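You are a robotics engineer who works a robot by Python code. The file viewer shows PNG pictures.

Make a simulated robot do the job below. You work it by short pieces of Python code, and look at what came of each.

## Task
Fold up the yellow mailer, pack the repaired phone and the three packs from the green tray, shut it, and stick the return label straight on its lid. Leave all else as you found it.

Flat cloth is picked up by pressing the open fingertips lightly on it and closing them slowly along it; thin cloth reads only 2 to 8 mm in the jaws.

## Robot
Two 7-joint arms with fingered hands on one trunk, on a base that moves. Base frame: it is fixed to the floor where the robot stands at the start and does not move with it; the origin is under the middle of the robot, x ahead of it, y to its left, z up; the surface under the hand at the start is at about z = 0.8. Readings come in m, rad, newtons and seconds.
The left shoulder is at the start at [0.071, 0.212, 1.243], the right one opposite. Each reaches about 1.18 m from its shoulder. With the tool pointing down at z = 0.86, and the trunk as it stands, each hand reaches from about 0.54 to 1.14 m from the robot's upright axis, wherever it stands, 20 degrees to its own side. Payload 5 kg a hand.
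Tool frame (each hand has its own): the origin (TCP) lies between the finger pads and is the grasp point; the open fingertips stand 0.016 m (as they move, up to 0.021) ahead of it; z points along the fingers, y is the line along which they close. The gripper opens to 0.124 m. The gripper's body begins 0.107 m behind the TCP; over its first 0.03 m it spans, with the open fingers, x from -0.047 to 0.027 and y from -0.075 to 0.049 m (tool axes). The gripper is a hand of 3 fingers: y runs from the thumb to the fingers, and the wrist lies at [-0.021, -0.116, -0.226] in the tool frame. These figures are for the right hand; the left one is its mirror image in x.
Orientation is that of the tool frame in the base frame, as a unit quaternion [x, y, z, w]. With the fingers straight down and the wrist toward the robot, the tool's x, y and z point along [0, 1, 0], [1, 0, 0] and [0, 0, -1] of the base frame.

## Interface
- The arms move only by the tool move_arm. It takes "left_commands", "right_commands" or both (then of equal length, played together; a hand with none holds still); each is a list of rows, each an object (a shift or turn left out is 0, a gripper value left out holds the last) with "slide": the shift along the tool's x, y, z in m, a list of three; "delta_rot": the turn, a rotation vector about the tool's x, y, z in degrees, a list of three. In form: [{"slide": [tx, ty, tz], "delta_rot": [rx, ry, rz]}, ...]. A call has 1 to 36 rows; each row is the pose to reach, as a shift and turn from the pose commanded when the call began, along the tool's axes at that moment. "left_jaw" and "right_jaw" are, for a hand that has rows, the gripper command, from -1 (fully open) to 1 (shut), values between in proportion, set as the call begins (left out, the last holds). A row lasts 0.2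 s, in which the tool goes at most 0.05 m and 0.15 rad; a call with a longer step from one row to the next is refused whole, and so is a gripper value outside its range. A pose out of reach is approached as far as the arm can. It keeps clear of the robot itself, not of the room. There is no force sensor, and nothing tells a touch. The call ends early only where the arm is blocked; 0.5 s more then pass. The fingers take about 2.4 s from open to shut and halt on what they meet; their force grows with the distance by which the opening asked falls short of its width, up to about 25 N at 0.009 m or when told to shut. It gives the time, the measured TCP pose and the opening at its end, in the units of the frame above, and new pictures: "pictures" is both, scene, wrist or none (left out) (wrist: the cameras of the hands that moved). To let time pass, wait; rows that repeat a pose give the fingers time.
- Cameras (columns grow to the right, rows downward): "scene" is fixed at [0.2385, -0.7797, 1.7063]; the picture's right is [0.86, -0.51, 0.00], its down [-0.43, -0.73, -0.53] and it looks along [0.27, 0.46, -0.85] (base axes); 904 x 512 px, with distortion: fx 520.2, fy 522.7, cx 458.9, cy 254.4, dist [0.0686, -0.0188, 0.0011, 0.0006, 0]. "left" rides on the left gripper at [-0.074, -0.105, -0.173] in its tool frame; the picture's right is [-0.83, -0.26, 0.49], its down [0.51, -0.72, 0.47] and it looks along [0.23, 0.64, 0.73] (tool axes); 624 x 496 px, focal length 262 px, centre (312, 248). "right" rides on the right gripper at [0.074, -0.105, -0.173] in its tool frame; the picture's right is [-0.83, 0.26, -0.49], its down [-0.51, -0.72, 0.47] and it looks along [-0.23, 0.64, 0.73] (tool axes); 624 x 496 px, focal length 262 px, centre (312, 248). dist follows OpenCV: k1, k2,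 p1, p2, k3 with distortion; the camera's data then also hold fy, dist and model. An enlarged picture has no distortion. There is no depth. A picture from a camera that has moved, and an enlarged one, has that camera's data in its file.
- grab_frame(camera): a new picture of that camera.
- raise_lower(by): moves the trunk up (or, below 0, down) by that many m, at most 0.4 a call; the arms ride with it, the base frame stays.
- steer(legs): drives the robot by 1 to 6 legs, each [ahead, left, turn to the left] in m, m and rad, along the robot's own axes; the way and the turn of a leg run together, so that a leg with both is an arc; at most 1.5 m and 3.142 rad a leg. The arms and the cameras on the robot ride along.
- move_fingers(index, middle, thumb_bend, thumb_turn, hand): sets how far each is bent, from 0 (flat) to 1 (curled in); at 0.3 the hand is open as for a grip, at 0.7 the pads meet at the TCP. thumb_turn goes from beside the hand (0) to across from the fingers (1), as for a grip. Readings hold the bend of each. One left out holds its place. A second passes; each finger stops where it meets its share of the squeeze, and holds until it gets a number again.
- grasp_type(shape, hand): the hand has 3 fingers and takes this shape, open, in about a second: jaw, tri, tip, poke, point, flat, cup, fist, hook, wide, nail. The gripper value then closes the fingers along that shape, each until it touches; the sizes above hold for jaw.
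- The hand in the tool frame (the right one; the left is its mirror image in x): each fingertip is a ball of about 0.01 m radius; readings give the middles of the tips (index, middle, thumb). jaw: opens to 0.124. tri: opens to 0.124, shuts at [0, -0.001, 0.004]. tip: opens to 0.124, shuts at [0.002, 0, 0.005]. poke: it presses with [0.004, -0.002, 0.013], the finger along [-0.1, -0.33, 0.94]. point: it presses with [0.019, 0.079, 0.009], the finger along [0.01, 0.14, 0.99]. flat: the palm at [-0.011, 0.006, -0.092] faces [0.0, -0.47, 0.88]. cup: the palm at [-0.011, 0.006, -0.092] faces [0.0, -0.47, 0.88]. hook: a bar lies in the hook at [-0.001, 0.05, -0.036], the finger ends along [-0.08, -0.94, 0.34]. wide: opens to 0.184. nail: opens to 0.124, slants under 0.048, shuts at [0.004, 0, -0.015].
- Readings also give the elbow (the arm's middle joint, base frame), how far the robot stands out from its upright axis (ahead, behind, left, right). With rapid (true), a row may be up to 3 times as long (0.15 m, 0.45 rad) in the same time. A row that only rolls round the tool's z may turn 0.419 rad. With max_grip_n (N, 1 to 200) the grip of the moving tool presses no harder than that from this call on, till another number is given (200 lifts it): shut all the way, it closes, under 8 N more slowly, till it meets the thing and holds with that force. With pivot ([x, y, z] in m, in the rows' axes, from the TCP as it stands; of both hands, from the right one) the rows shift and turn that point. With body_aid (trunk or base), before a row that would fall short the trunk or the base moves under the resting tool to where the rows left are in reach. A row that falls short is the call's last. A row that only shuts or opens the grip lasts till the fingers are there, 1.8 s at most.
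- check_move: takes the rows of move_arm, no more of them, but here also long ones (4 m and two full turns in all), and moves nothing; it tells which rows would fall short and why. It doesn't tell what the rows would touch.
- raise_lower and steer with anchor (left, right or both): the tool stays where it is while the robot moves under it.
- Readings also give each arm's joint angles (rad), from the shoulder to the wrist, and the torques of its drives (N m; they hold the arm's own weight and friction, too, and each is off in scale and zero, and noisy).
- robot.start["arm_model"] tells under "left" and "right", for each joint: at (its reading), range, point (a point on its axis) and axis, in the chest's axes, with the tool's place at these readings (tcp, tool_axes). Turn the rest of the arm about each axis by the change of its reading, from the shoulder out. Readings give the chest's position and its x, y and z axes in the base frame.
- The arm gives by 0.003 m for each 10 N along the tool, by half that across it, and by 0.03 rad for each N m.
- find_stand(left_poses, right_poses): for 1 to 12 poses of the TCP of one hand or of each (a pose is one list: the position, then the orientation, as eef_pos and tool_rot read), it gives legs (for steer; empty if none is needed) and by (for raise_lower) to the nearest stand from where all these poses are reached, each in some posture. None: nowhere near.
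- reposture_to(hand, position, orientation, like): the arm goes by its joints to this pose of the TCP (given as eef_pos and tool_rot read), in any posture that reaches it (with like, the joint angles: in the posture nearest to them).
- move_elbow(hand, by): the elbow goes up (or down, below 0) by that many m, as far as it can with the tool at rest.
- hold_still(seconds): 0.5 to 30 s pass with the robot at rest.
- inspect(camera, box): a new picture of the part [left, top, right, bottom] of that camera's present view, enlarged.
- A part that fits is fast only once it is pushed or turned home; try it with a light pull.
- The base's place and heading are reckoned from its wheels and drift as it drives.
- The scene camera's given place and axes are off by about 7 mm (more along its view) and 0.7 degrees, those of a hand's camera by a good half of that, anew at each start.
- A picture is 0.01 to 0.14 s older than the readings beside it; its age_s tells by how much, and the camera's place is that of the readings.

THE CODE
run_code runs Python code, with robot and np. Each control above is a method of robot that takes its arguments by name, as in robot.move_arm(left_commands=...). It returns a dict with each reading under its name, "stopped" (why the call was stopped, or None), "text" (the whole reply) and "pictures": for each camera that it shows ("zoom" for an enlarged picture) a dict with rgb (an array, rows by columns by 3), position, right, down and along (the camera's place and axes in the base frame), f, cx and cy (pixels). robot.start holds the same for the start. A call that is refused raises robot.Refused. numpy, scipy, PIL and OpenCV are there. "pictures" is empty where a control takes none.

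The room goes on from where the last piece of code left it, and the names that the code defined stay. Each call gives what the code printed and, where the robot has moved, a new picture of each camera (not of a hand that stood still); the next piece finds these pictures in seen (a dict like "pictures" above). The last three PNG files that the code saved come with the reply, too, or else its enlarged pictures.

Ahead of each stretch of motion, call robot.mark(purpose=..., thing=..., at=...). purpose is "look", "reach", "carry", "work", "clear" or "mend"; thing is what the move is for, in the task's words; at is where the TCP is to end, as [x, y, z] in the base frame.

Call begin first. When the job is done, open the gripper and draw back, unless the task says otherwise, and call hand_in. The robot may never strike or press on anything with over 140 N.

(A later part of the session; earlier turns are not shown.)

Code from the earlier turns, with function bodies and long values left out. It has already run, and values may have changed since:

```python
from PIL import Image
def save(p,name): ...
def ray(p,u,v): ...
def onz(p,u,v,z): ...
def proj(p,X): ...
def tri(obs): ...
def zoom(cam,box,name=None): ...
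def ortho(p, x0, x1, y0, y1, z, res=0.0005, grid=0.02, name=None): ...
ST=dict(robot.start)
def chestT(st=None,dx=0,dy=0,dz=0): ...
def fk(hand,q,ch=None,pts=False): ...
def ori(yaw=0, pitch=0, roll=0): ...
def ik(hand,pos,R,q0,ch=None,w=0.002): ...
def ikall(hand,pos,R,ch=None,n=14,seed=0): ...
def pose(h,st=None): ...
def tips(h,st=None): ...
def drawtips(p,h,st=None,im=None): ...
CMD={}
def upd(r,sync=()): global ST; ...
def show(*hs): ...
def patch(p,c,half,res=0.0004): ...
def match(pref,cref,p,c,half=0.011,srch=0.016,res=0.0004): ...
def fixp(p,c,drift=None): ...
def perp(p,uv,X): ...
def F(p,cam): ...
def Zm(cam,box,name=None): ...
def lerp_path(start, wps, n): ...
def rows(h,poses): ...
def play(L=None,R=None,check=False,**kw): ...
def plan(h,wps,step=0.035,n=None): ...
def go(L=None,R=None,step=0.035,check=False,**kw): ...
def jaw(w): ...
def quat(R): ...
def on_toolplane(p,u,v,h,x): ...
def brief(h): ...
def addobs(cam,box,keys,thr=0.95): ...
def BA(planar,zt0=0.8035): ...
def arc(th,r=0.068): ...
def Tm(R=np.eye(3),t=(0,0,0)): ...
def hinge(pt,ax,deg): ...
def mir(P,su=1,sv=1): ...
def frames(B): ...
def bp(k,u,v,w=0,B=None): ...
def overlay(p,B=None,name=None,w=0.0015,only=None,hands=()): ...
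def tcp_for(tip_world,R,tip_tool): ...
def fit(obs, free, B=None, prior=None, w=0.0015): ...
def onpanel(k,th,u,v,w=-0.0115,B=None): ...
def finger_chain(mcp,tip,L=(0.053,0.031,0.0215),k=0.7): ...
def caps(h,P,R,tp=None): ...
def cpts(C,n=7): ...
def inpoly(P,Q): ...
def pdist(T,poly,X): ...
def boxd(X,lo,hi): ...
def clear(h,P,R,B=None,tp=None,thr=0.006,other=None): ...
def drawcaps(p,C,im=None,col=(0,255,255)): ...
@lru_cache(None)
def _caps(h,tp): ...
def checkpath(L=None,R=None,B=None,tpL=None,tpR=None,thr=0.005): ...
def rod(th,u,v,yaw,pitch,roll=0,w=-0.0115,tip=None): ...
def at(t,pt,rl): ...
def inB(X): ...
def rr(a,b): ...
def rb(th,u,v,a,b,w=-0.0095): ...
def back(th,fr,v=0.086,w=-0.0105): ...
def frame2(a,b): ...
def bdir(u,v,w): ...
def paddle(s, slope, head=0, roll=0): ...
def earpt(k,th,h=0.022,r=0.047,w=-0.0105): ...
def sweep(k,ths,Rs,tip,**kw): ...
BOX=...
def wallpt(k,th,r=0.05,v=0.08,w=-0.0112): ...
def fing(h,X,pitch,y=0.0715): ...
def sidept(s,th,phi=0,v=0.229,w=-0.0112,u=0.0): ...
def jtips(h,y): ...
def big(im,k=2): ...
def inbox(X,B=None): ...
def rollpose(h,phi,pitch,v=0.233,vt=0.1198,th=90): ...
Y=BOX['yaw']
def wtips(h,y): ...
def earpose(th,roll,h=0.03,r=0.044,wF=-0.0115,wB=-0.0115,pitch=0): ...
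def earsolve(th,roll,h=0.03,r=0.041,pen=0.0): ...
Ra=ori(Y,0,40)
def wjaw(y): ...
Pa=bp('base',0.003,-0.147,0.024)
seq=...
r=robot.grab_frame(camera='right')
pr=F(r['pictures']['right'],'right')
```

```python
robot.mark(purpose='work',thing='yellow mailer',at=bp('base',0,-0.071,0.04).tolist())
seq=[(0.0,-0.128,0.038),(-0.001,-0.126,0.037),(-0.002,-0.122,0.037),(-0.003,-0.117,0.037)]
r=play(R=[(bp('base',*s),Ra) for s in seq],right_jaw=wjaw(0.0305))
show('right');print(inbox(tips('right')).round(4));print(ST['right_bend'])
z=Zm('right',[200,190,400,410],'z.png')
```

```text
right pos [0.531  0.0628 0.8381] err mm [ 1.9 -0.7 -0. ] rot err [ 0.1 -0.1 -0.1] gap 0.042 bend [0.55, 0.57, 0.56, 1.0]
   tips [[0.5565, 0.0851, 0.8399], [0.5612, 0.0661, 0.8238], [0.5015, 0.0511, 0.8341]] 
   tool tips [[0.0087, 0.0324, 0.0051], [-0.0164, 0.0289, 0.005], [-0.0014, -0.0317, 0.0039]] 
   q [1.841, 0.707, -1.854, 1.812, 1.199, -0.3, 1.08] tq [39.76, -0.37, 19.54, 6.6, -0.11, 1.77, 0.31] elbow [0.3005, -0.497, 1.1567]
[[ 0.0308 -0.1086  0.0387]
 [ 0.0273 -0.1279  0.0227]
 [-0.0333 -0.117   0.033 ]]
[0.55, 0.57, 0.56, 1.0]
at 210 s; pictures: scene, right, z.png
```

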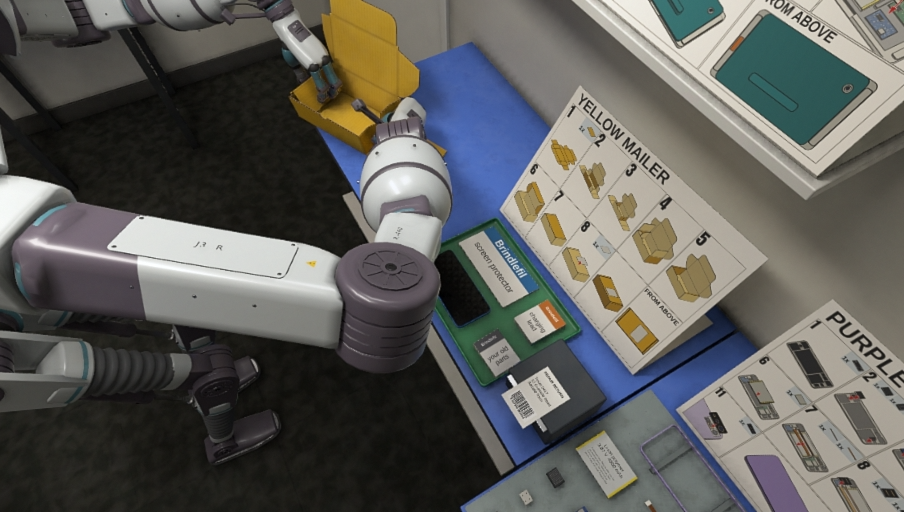

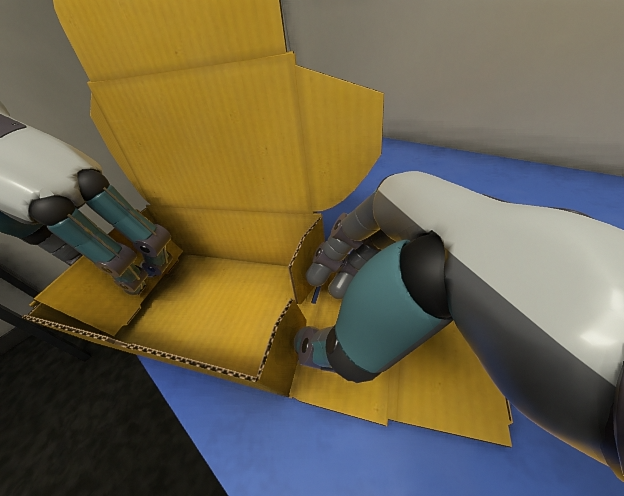

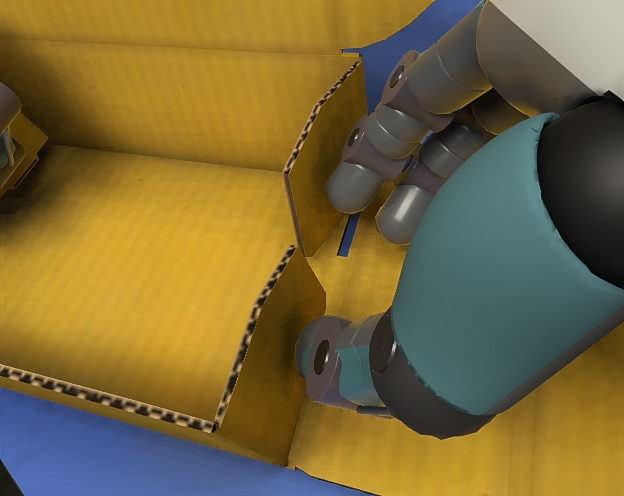

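```python
seq=[((-0.003,-0.108,0.038),39),((-0.003,-0.099,0.039),37),((-0.003,-0.090,0.04),35),((-0.003,-0.083,0.04),33),((-0.0025,-0.076,0.04),32)]
r=play(R=[(bp('base',*s),ori(Y,0,ro)) for s,ro in seq])
show('right');print(inbox(tips('right')).round(4));show('left')
z=Zm('right',[220,190,420,410],'z.png');zl=Zm('left',[200,90,400,290],'zl.png')
overlay(z,{**BOX,'eFR':150,'eBR':150},'zo.png')
```

```text
right pos [0.514  0.1004 0.8414] err mm [ 1.3 -0.7 -0. ] rot err [-0.  -0.3 -0.3] gap 0.0409 bend [0.58, 0.57, 0.57, 1.0]
   tips [[0.5365, 0.1201, 0.8427], [0.5465, 0.1024, 0.8292], [0.4873, 0.0889, 0.8382]] 
   tool tips [[0.0081, 0.0286, 0.0036], [-0.0162, 0.0305, 0.0045], [-0.0013, -0.0291, 0.0028]] 
   q [1.794, 0.644, -1.756, 1.881, 0.899, -0.541, 1.304] tq [39.49, -0.56, 20.19, 5.82, -0.38, 1.48, 0.27] elbow [0.3138, -0.4716, 1.139]
[[ 0.027  -0.0685  0.0412]
 [ 0.0289 -0.0888  0.0278]
 [-0.0307 -0.0767  0.0368]]
left pos [0.4439 0.2569 0.8371] err mm [ 1.4 -2.1  2.9] rot err [-0.   0.1 -0.1] gap 0.0276 bend [0.64, 0.63, 0.61, 1.0]
   tips [[0.4434, 0.235, 0.8328], [0.4659, 0.2452, 0.8339], [0.4347, 0.2782, 0.834]] 
   tool tips [[-0.0097, 0.0196, 0.0043], [0.015, 0.0199, 0.0032], [0.0007, -0.0232, 0.0031]] 
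   q [0.744, 0.923, -0.337, 2.032, 1.337, -1.281, -0.55] tq [22.43, 13.31, 10.76, 7.54, 0.81, 1.17, -0.28] elbow [0.0386, 0.5857, 0.9698]
at 211 s; pictures: scene, right, z.png, zl.png, zo.png
```

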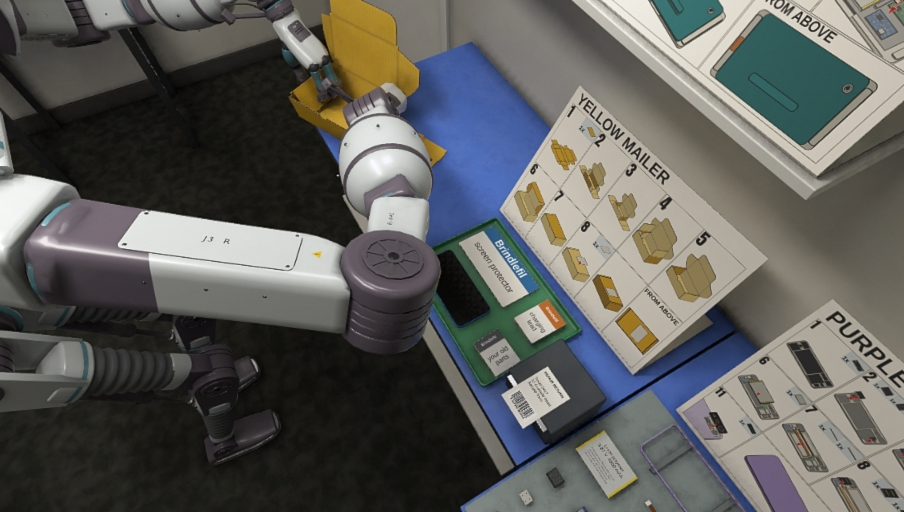

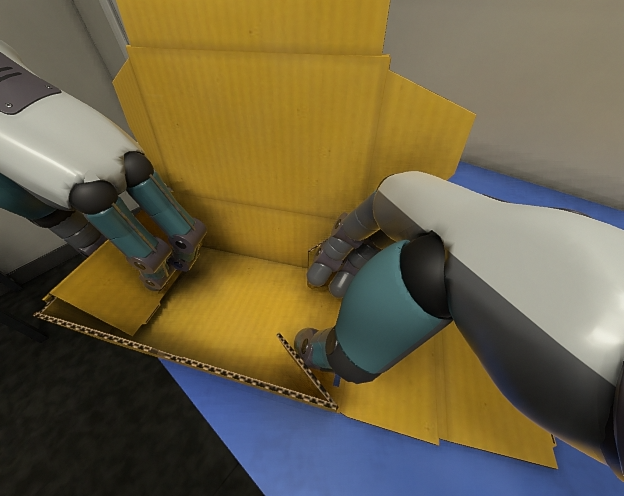

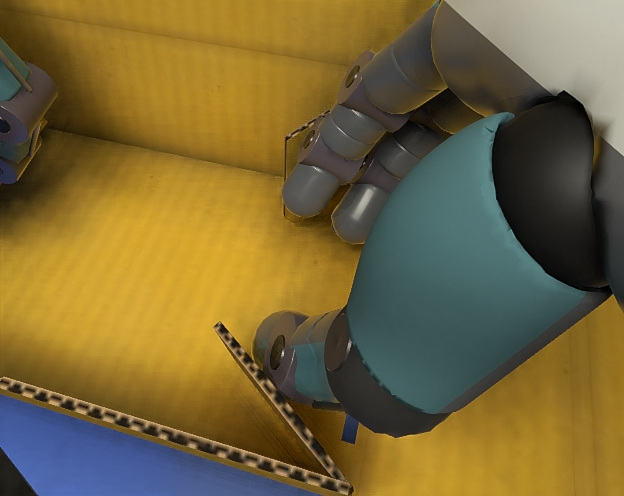

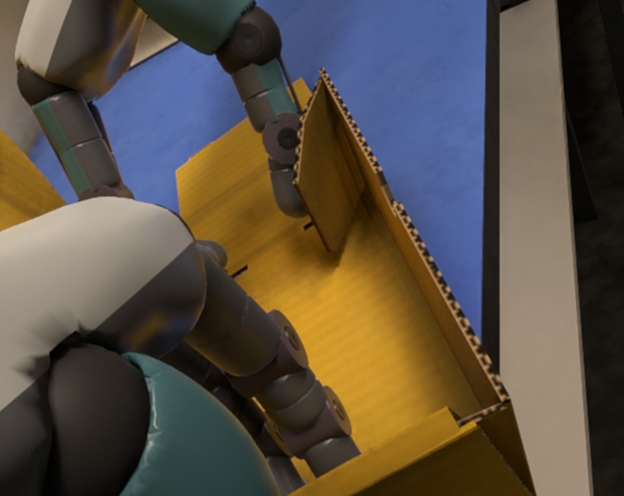

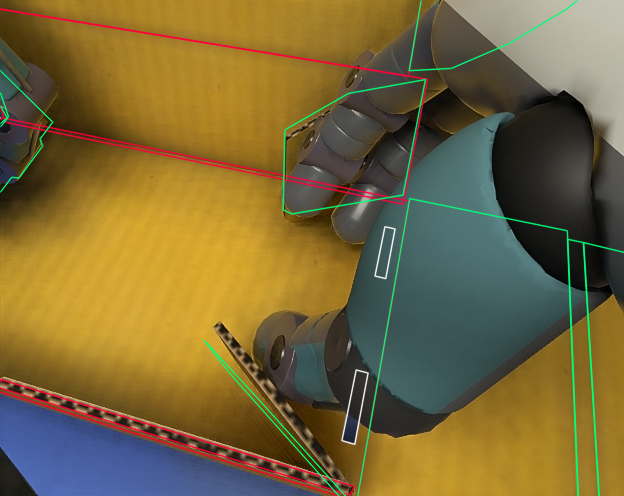

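```python
seq=[((-0.0035,-0.074,0.04),31),((-0.0045,-0.072,0.04),30)]
r=play(R=[(bp('base',*s),ori(Y,0,ro)) for s,ro in seq],right_jaw=wjaw(0.040))
show('right');print(inbox(tips('right')).round(4));show('left')
z=Zm('right',[220,190,420,410],'z.png');zl=Zm('left',[200,90,400,290],'zl.png')
overlay(z,{**BOX,'eFR':163,'eBR':163},'zo.png')
```

```text
right pos [0.5094 0.1046 0.8416] err mm [0.2 0.7 0.1] rot err [ 0.2 -0.1 -0.5] gap 0.058 bend [0.5, 0.51, 0.52, 1.0]
   tips [[0.5423, 0.1304, 0.8411], [0.5501, 0.1106, 0.8296], [0.4732, 0.0906, 0.8386]] 
   tool tips [[0.0086, 0.0405, 0.0057], [-0.0155, 0.0396, 0.005], [0.0001, -0.0388, 0.0034]] 
   q [1.791, 0.634, -1.747, 1.897, 0.864, -0.586, 1.328] tq [40.51, 1.46, 20.35, 6.36, -0.41, 1.5, 0.13] elbow [0.3154, -0.4665, 1.1384]
[[ 0.0365 -0.0615  0.0395]
 [ 0.0355 -0.0828  0.0282]
 [-0.0428 -0.0693  0.0371]]
left pos [0.444  0.2569 0.8371] err mm [ 1.5 -2.1  2.9] rot err [-0.   0.1 -0.1] gap 0.0276 bend [0.64, 0.64, 0.61, 1.0]
   tips [[0.4446, 0.2357, 0.8333], [0.4677, 0.2443, 0.8338], [0.4343, 0.277, 0.8342]] 
   tool tips [[-0.0084, 0.0195, 0.0038], [0.0162, 0.0214, 0.0033], [-0.0003, -0.0223, 0.0029]] 
   q [0.744, 0.923, -0.337, 2.032, 1.337, -1.281, -0.55] tq [23.72, 14.08, 10.54, 6.56, 0.43, 1.19, -0.46] elbow [0.0386, 0.5857, 0.9698]
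at 213 s; pictures: scene, right, z.png, zl.png, zo.png
```

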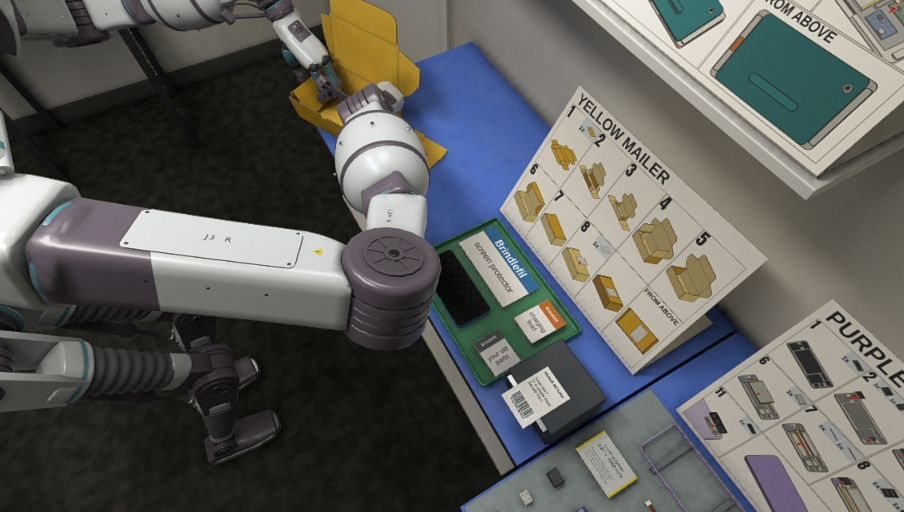

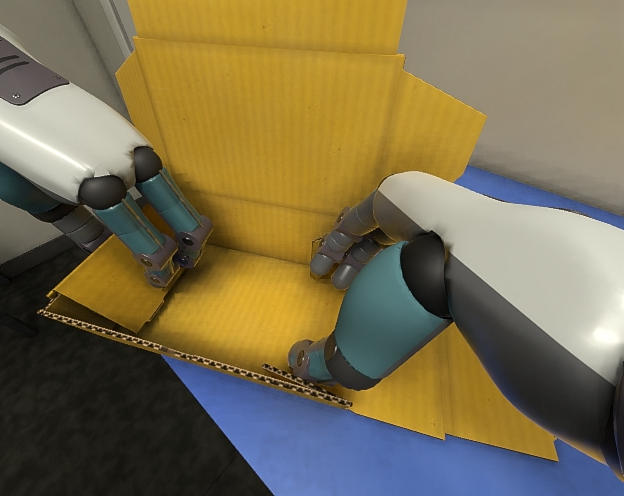

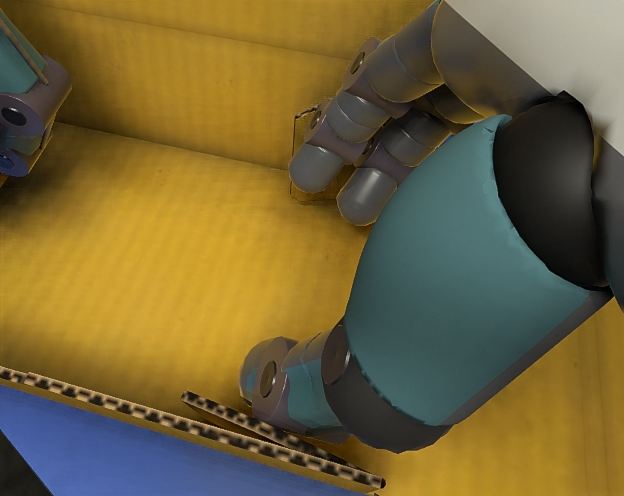

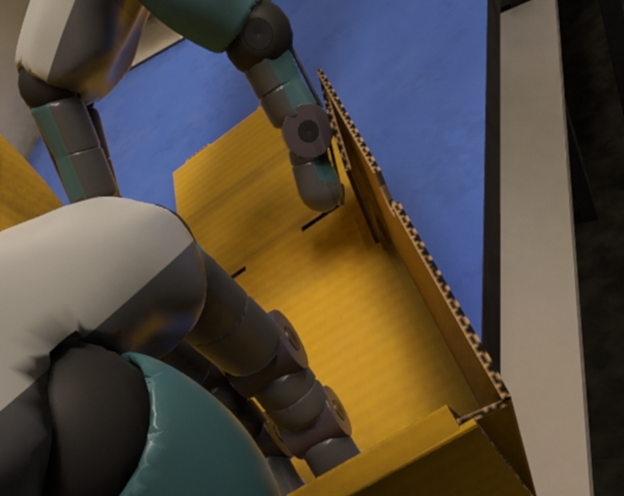

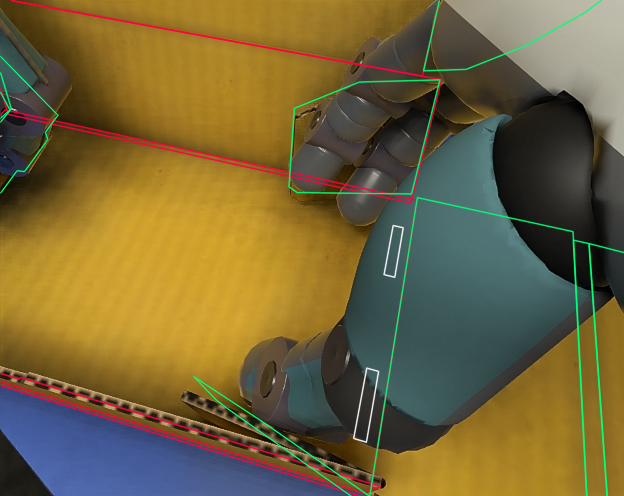

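```python
out=plan('right',[(bp('base',-0.002,-0.10,0.042),ori(Y,0,34)),(bp('base',0,-0.142,0.046),ori(Y,0,42))],step=0.03)
Rs=ori(Y,0,66);Ps=tcp_for(bp('base',0.002,-0.096,0.041),Rs,[0,0,0.004])
robot.mark(purpose='clear',thing='yellow mailer',at=out[-1][0].tolist())
r=play(R=out)
rows2=plan('right',[(bp('base',0.002,-0.14,0.048),ori(Y,0,62)),(Ps,Rs)],n=10)
play(R=rows2,check=True)
for y in (0.10,0.09,0.082,0.074): print(y,clear('right',Ps,Rs,{**BOX,'eFR':90,'eBR':86},wtips('right',y),0.003))
pr=F(robot.grab_frame(camera='right')['pictures']['right'],'right');Image.fromarray(big(overlay(pr,{**BOX,'eFR':90,'eBR':86}))).save('r.png')
zl=Zm('left',[200,90,400,290],'zl.png')
```

```text
every row is in reach
right fingertips at the last pose, as now bent (base frame): [[0.559, 0.105, 0.85], [0.564, 0.096, 0.827], [0.488, 0.067, 0.842]]
0.1 {}
0.09 {}
0.082 {'th3~F': -0.9, 'idx2~B': 0.9, 'idx3~B': -1.4, 'th3~eFR': -0.9, 'idx2~eBR': 0.9, 'idx3~eBR': -1.4, 'idx2~dR': 1.4}
0.074 {'th3~F': -10.8, 'idx2~B': -5.9, 'idx3~B': -11.4, 'mid3~B': -4.2, 'idx3~lid': 2.7, 'th2~eFR': 2.9, 'th3~eFR': -10.8, 'idx2~eBR': -6.9, 'idx3~eBR': -11.7, 'mid3~eBR': -4.2}
at 214 s; pictures: scene, right, r.png, zl.png
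```

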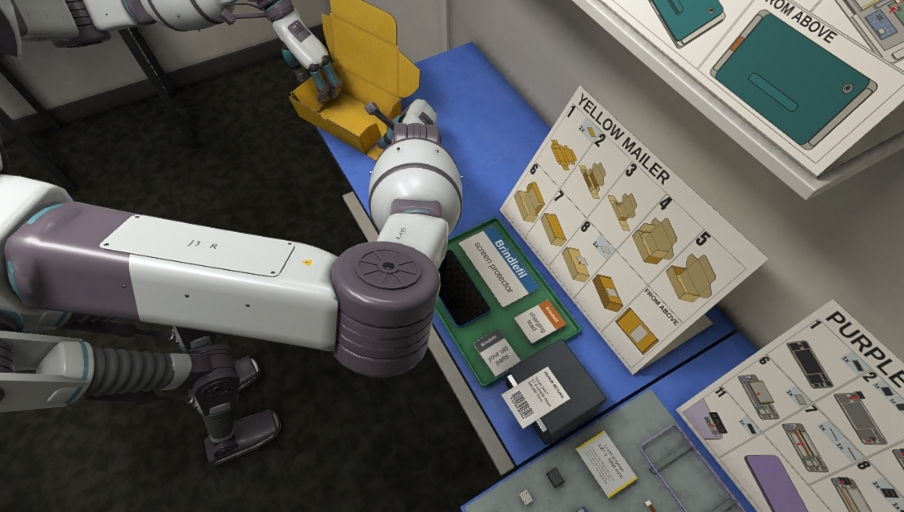

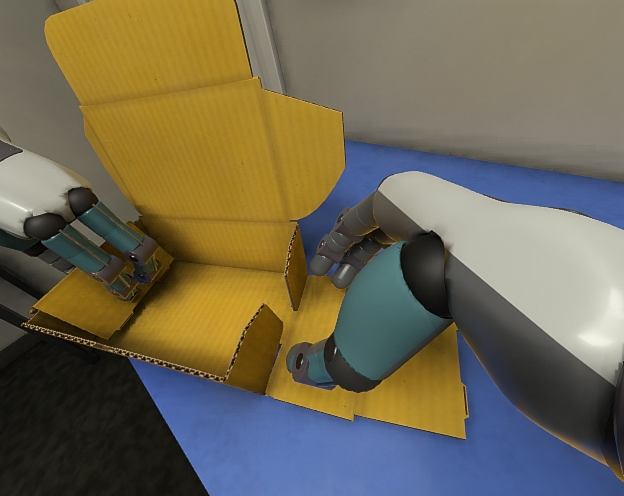

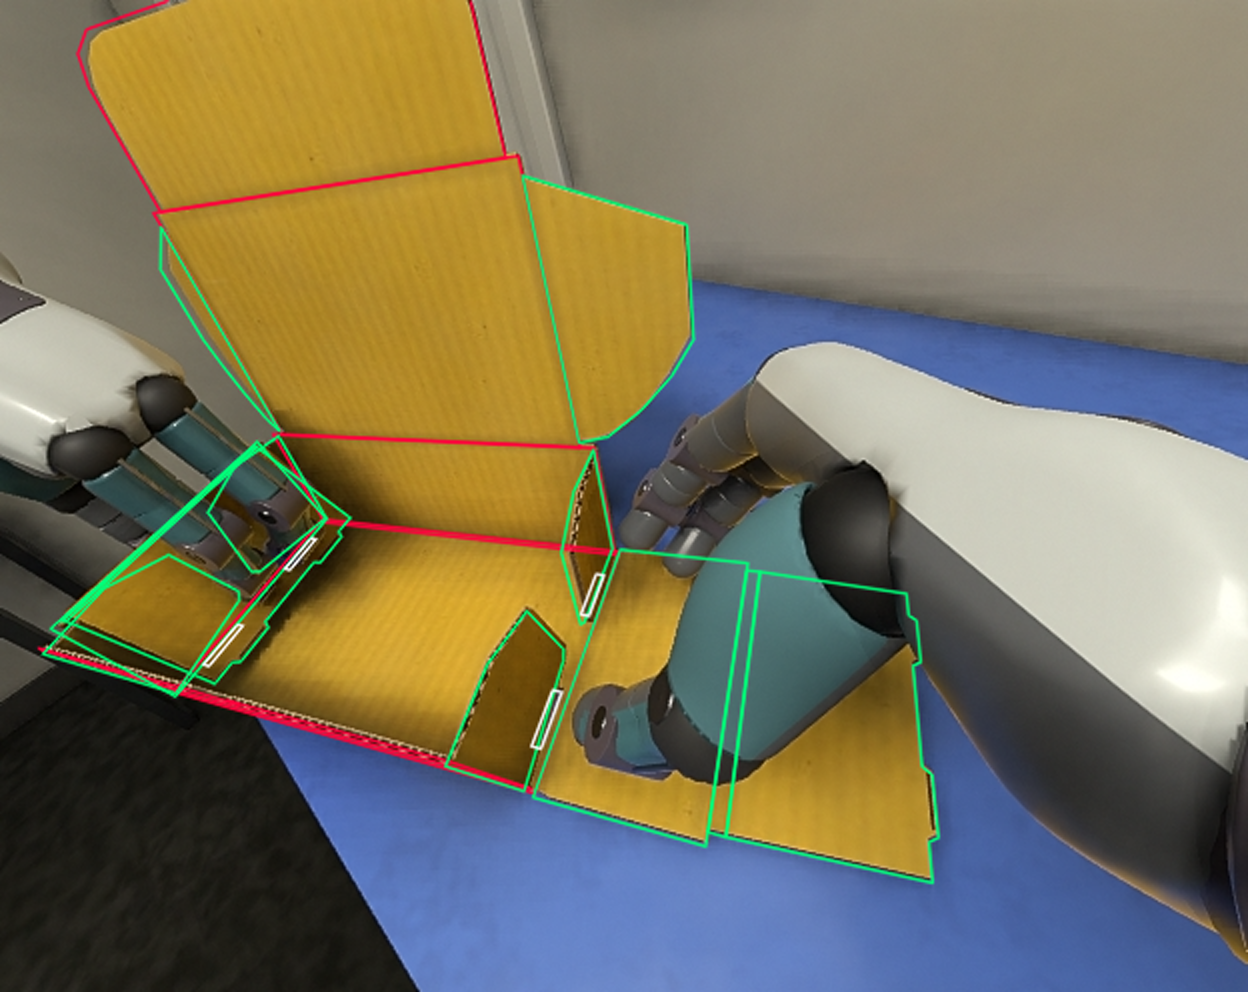

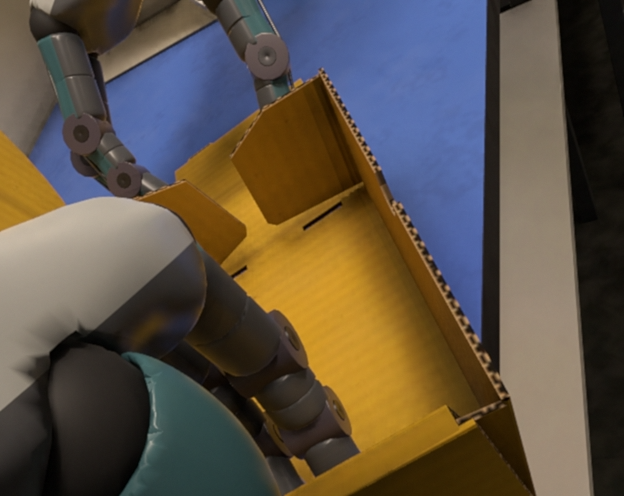

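```python
BOX.update(eFR=90,eBR=85,F=81.5)
mid=(bp('base',0.002,-0.138,0.046),ori(Y,0,63))
rows2=lerp_path(CMD['right'],[mid],7)[0]+lerp_path(mid,[(Ps,Rs)],4)[0]
robot.mark(purpose='reach',thing='yellow mailer',at=Ps.tolist())
r=play(R=rows2,right_jaw=wjaw(0.094))
show('right');print(inbox(tips('right')).round(4))
pr=F(robot.grab_frame(camera='right')['pictures']['right'],'right');Image.fromarray(big(overlay(pr))).save('r.png')
zl=Zm('left',[200,90,400,290],'zl.png')
```

```text
right pos [0.5269 0.0819 0.844 ] err mm [0.3 0.5 0.1] rot err [ 0.2 -0.3 -0.1] gap 0.1677 bend [0.2, 0.2, 0.0, 1.0]
   tips [[0.6143, 0.113, 0.8581], [0.6179, 0.1063, 0.8345], [0.4444, 0.0334, 0.848]] 
   tool tips [[0.0093, 0.0926, -0.0123], [-0.0153, 0.0929, -0.0097], [-0.0001, -0.0951, -0.0114]] 
   q [1.389, 0.705, -1.375, 1.663, 2.197, -0.365, 0.079] tq [37.81, 6.89, 18.02, 9.69, 0.37, 0.61, 0.08] elbow [0.2369, -0.4943, 1.0135]
[[ 0.095  -0.1068  0.0568]
 [ 0.0955 -0.1146  0.0334]
 [-0.0926 -0.1095  0.0468]]
at 217 s; pictures: scene, right, r.png, zl.png
```

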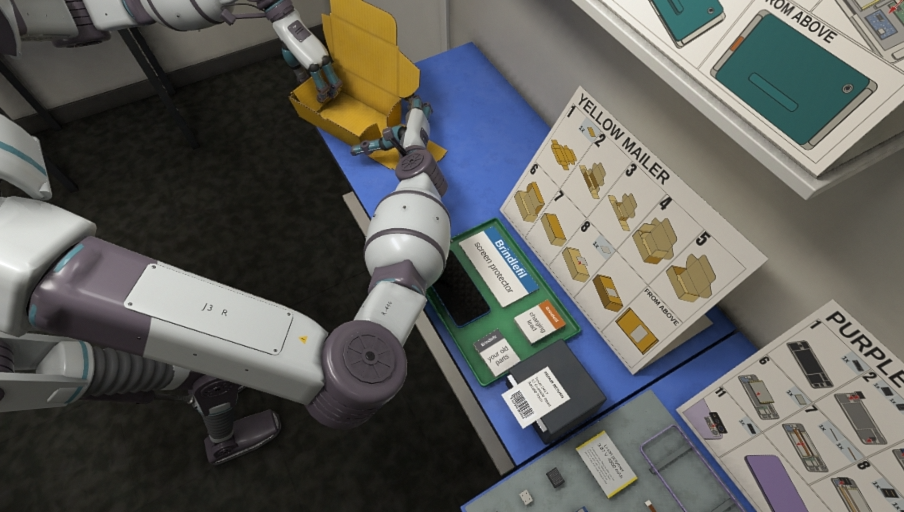

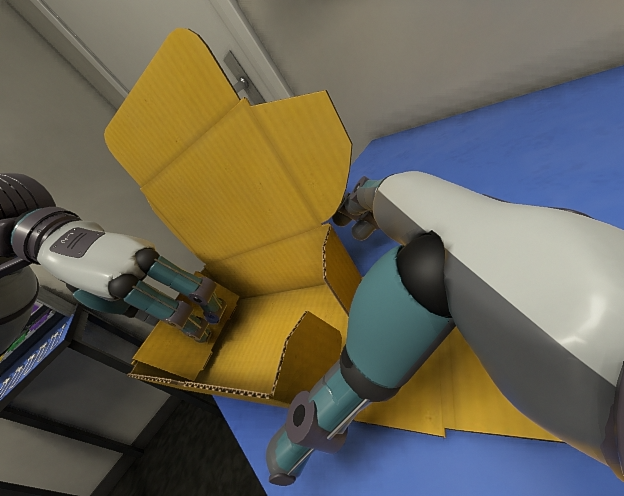

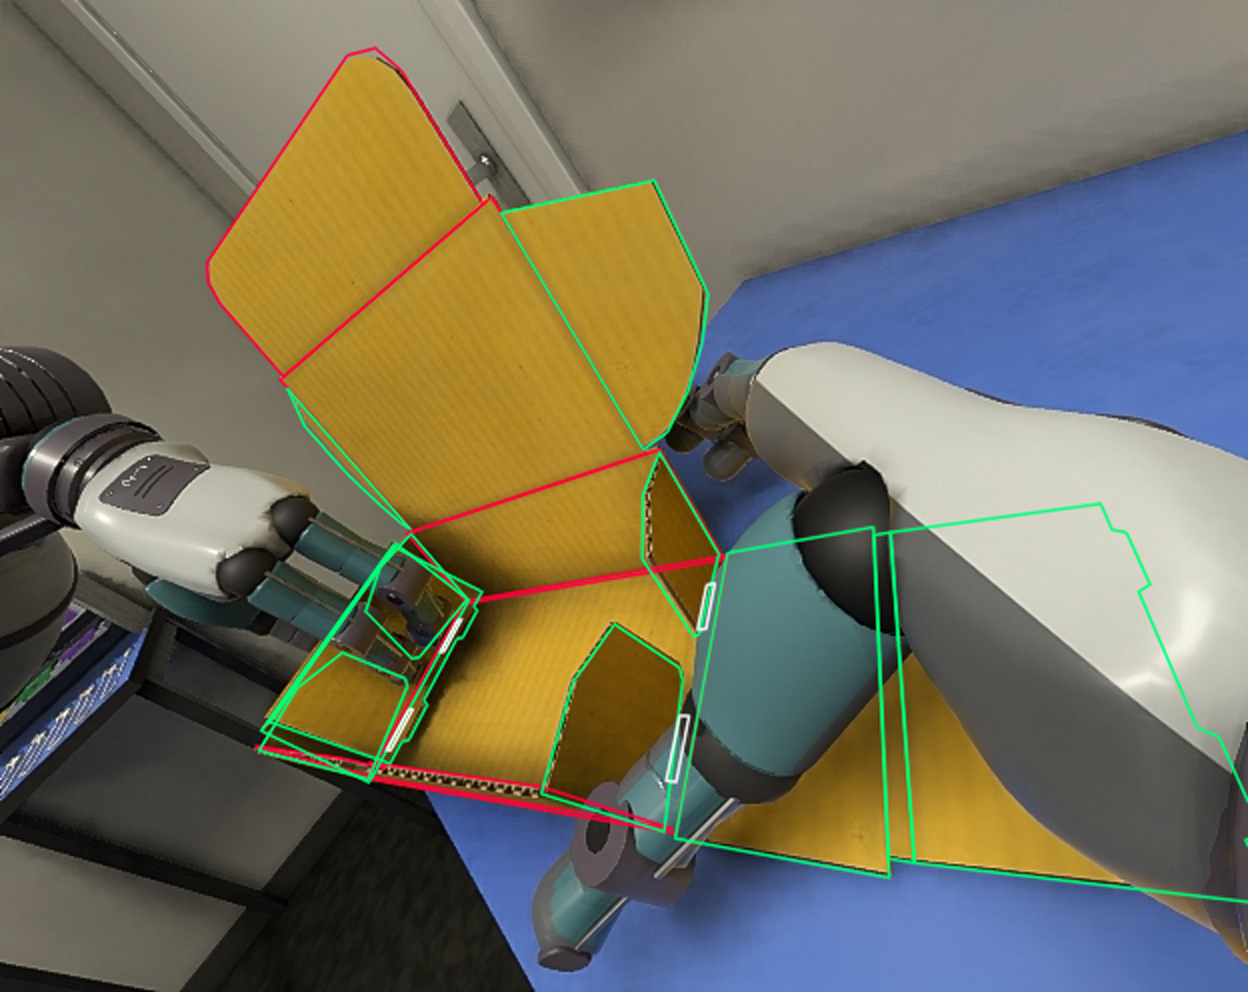

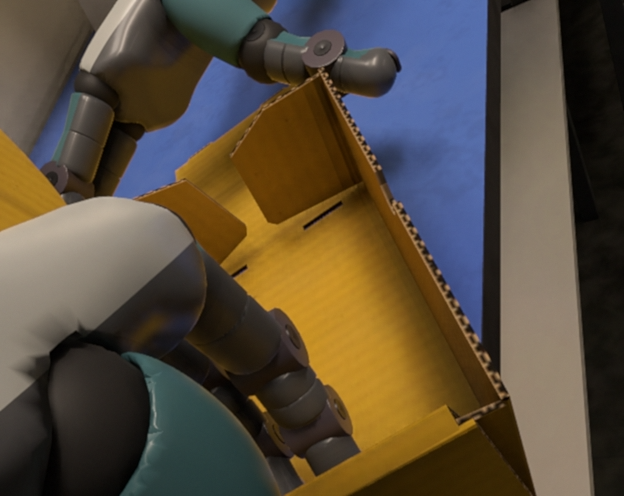

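```python
robot.mark(purpose='work',thing='yellow mailer',at=Ps.tolist())
Pl,_=pose('left');PL=(Pl+[0,0,0.0],CMD['left'][1])
r=play(L=[PL]*4,R=[(Ps,Rs)]*4,left_jaw=jaw(0.031),right_jaw=wjaw(0.072),max_grip_n=12)
show('right');print(inbox(tips('right')).round(4));show('left');print(inbox(tips('left')).round(4))
pr=F(robot.grab_frame(camera='right')['pictures']['right'],'right');Image.fromarray(big(overlay(pr,{**BOX,'F':90,'B':90}))).save('r.png')
zl=Zm('left',[200,90,440,330],'zl.png')
```

```text
right pos [0.5281 0.0809 0.8438] err mm [ 1.5 -0.5 -0.1] rot err [-0.  -0.3 -0.2] gap 0.1411 bend [0.3, 0.3, 0.13, 1.0]
   tips [[0.5933, 0.116, 0.851], [0.5941, 0.1078, 0.8286], [0.4573, 0.0467, 0.8443]] 
   tool tips [[0.0085, 0.0739, 0.0021], [-0.0152, 0.0712, 0.0041], [-0.0001, -0.0786, -0.0024]] 
   q [1.391, 0.707, -1.377, 1.663, 2.197, -0.363, 0.08] tq [37.21, 5.45, 16.48, 10.15, 0.28, 0.2, 0.03] elbow [0.2368, -0.4947, 1.0149]
[[ 0.0771 -0.0955  0.0497]
 [ 0.0745 -0.1035  0.0273]
 [-0.0754 -0.1027  0.0431]]
left pos [0.4456 0.2564 0.8362] err mm [ 1.6 -0.5 -0.6] rot err [0.1 0.2 0. ] gap 0.0317 bend [0.64, 0.63, 0.6, 1.0]
   tips [[0.4464, 0.2336, 0.8333], [0.4694, 0.243, 0.8322], [0.4346, 0.2799, 0.8333]] 
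   tool tips [[-0.0089, 0.021, 0.0029], [0.0159, 0.0222, 0.0039], [0.0, -0.0259, 0.003]] 
   q [0.749, 0.918, -0.342, 2.032, 1.332, -1.285, -0.545] tq [26.57, 16.04, 12.12, 9.49, 1.28, 1.7, -0.11] elbow [0.0437, 0.5864, 0.9642]
[[-0.0083  0.072   0.0307]
 [ 0.0165  0.0711  0.0297]
 [-0.      0.119   0.0304]]
at 218 s; pictures: scene, right, left, r.png, zl.png
```

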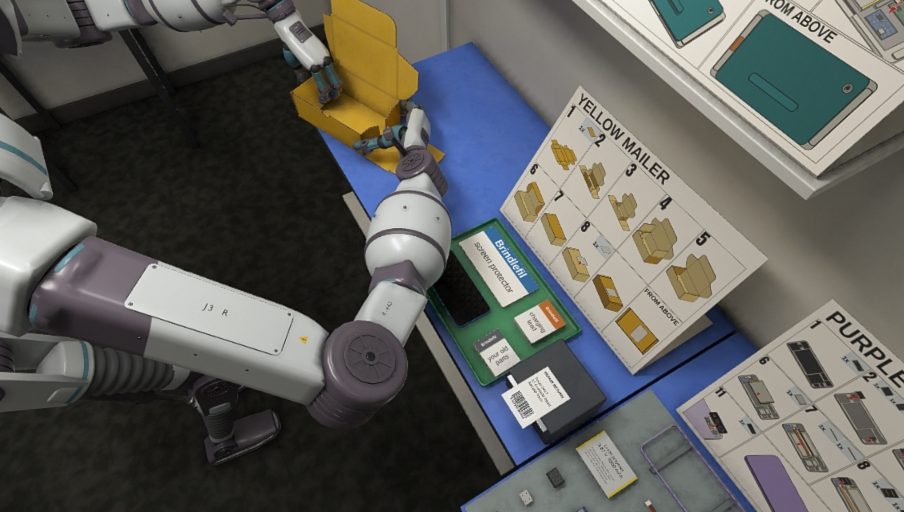

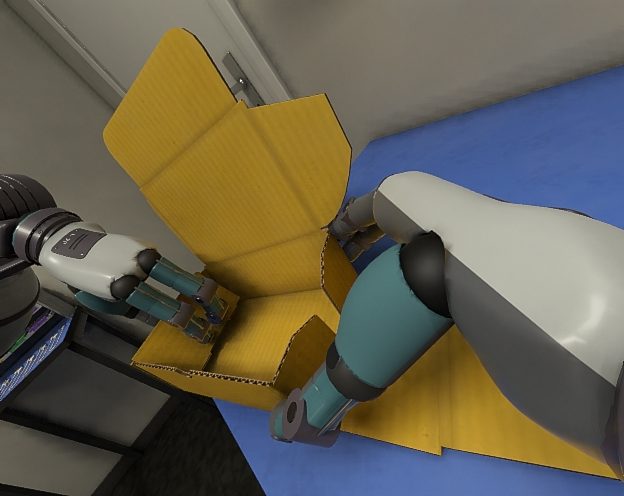

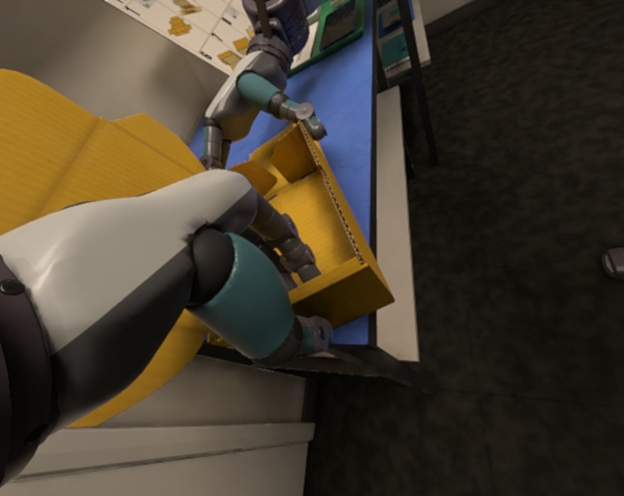

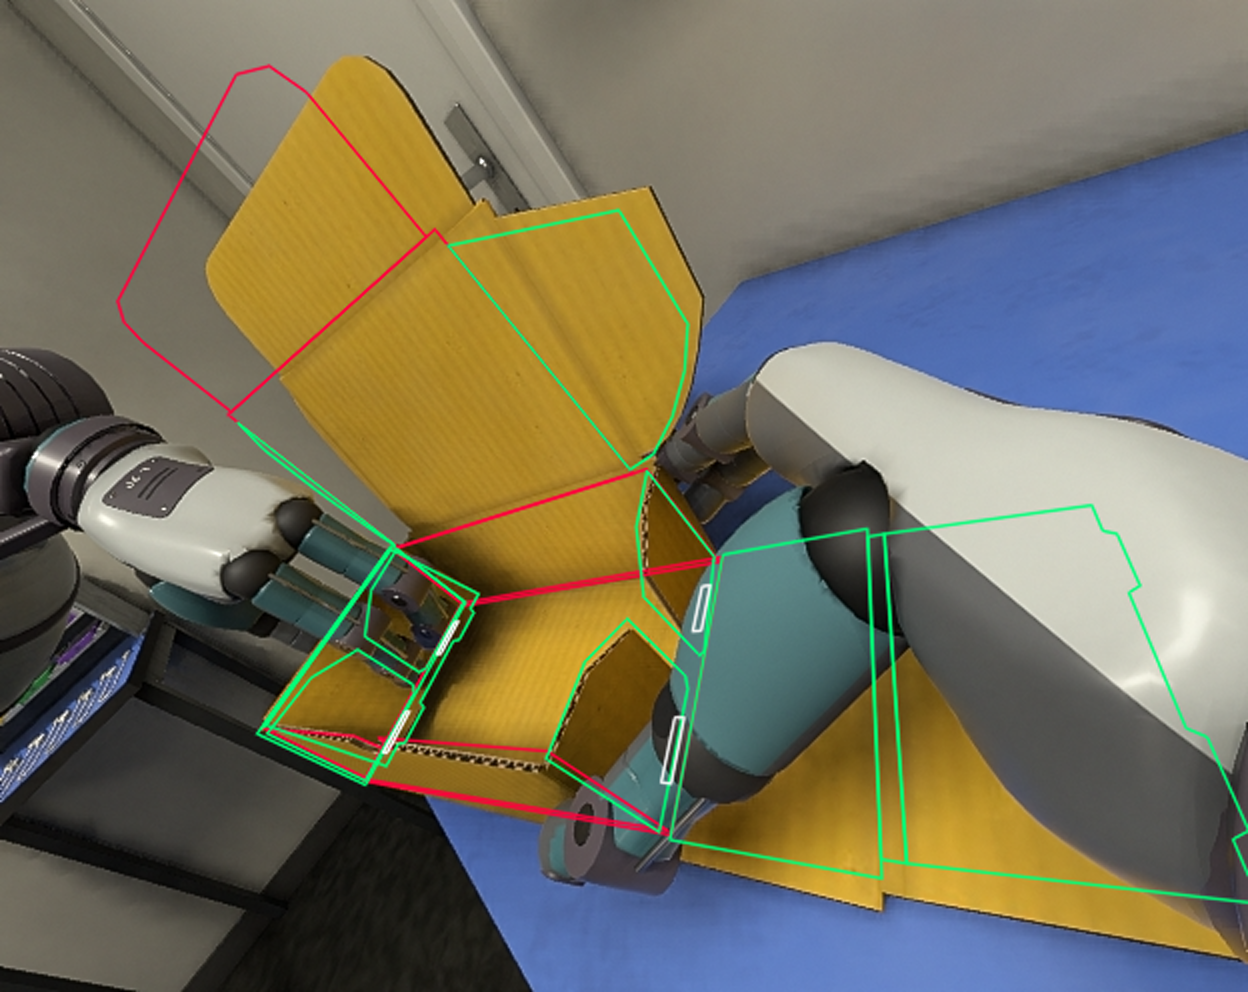

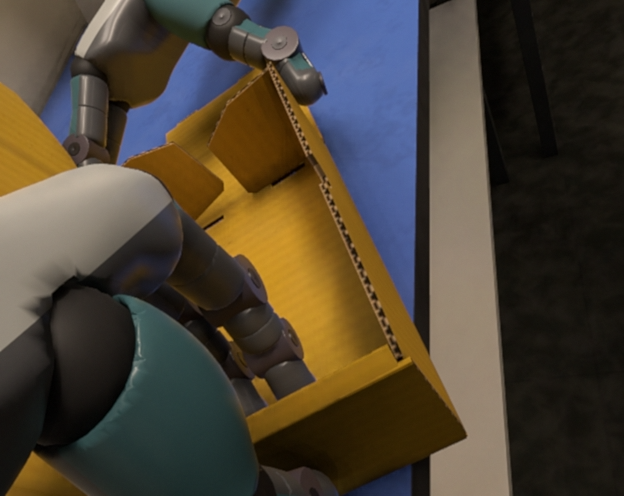

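```python
upd(robot.hold_still(seconds=0.5));show('right');show('left')
pr=F(robot.grab_frame(camera='right')['pictures']['right'],'right')
za=Zm('right',[120,240,260,400],'za.png');zb=Zm('right',[230,190,390,350],'zb.png');zs=Zm('scene',[280,40,460,200],'zs.png')
```

```text
right pos [0.5276 0.0807 0.8445] err mm [ 1.  -0.7  0.6] rot err [ 0.  -0.2 -0.1] gap 0.1279 bend [0.33, 0.32, 0.38, 0.97]
   tips [[0.5868, 0.1154, 0.8505], [0.5908, 0.1064, 0.8291], [0.4594, 0.0492, 0.8448]] 
   tool tips [[0.0083, 0.0682, 0.0044], [-0.0153, 0.0681, 0.0042], [0.0002, -0.0751, -0.001]] 
   q [1.391, 0.707, -1.375, 1.665, 2.197, -0.363, 0.08] tq [37.08, 4.16, 17.89, 10.32, 0.53, 0.26, -0.08] elbow [0.2354, -0.4976, 1.016]
left pos [0.4456 0.2568 0.8358] err mm [ 1.6 -0.1 -1. ] rot err [0.1 0.2 0.2] gap 0.0316 bend [0.64, 0.62, 0.6, 1.0]
   tips [[0.447, 0.2344, 0.8319], [0.47, 0.2433, 0.8328], [0.435, 0.2777, 0.8327]] 
   tool tips [[-0.0083, 0.0209, 0.0039], [0.0163, 0.0226, 0.0029], [-0.0007, -0.0234, 0.0032]] 
   q [0.749, 0.918, -0.342, 2.03, 1.332, -1.283, -0.545] tq [26.95, 14.46, 13.96, 9.39, 1.63, 1.78, -0.05] elbow [0.0437, 0.5864, 0.9642]
at 219 s; pictures: scene, right, za.png, zb.png, zs.png
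```

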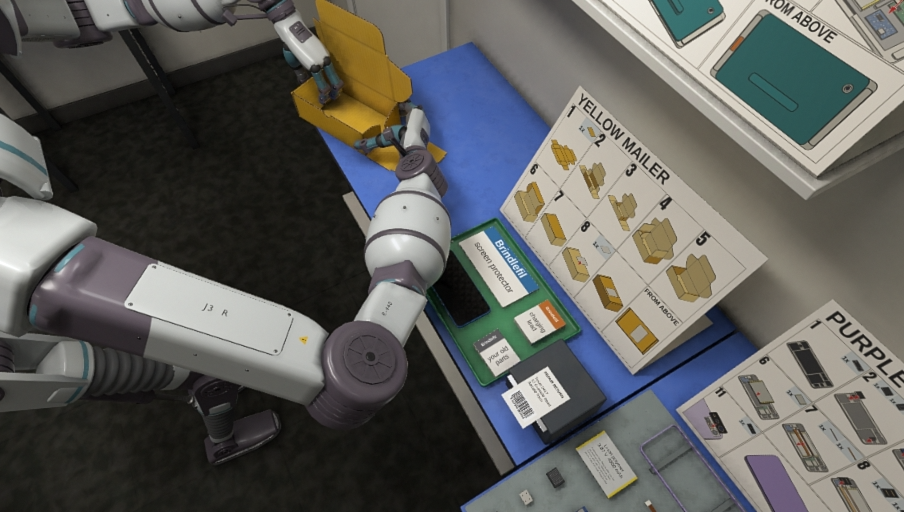

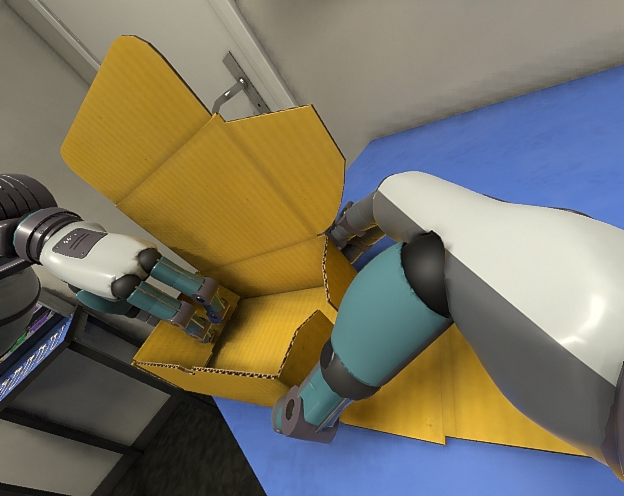

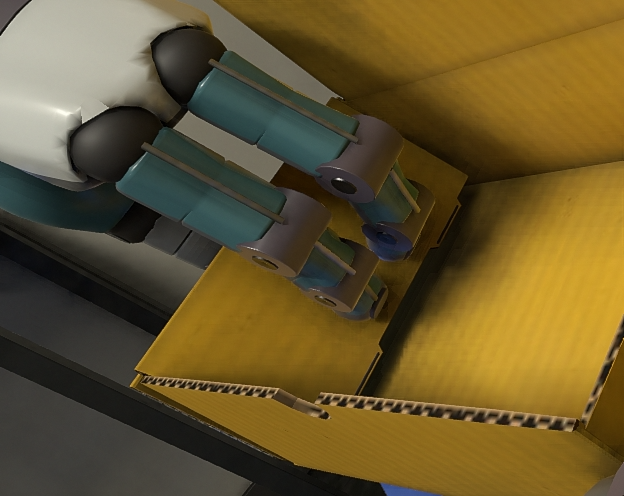

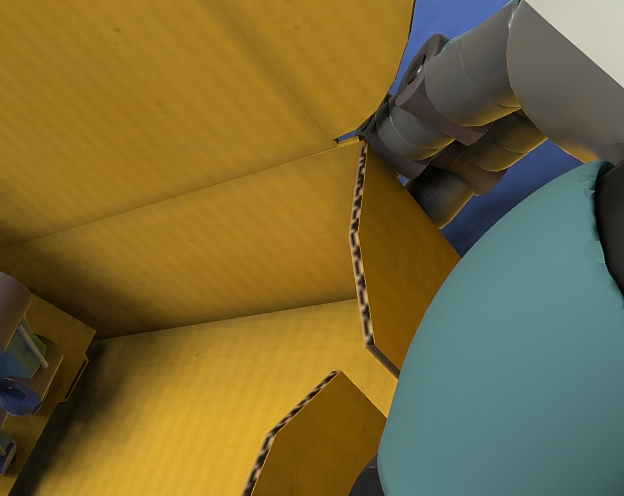

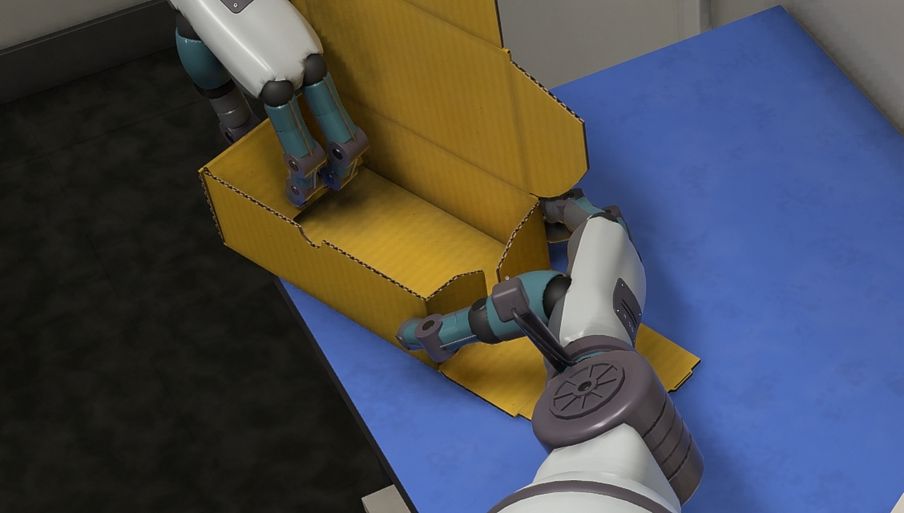

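```python
BOX.update(F=90,B=90)
Pl,_=pose('left');Rl=CMD['left'][1]
L=[(Pl+bdir(0,dv,dz),Rl) for dv,dz in((0.003,-0.001),(0.007,-0.002),(0.010,-0.003),(0.010,-0.003),(0.010,-0.003))]
robot.mark(purpose='work',thing='yellow mailer',at=L[-1][0].tolist())
r=play(L=L,left_jaw=1.0,max_grip_n=200)
show('left');print(inbox(tips('left')).round(4))
za=Zm('right',[120,240,260,400],'za.png');zl=Zm('left',[280,210,420,350],'zl.png')
```

```text
left pos [0.4425 0.2658 0.8328] err mm [ 1.  -0.1 -0.1] rot err [0.1 0.1 0.2] gap 0.0152 bend [0.7, 0.69, 0.66, 1.0]
   tips [[0.4399, 0.252, 0.83], [0.4615, 0.2593, 0.8296], [0.4366, 0.2748, 0.8321]] 
   tool tips [[-0.0082, 0.0114, 0.0028], [0.0144, 0.014, 0.0031], [-0.0015, -0.0107, 0.0007]] 
   q [0.726, 0.935, -0.326, 2.026, 1.346, -1.271, -0.567] tq [27.73, 13.83, 14.55, 9.67, 1.91, 2.72, -0.61] elbow [0.0326, 0.5905, 0.9702]
[[-0.0067  0.0914  0.0273]
 [ 0.016   0.0892  0.027 ]
 [-0.0003  0.1136  0.0293]]
at 220 s; pictures: scene, right, left, za.png, zl.png
```

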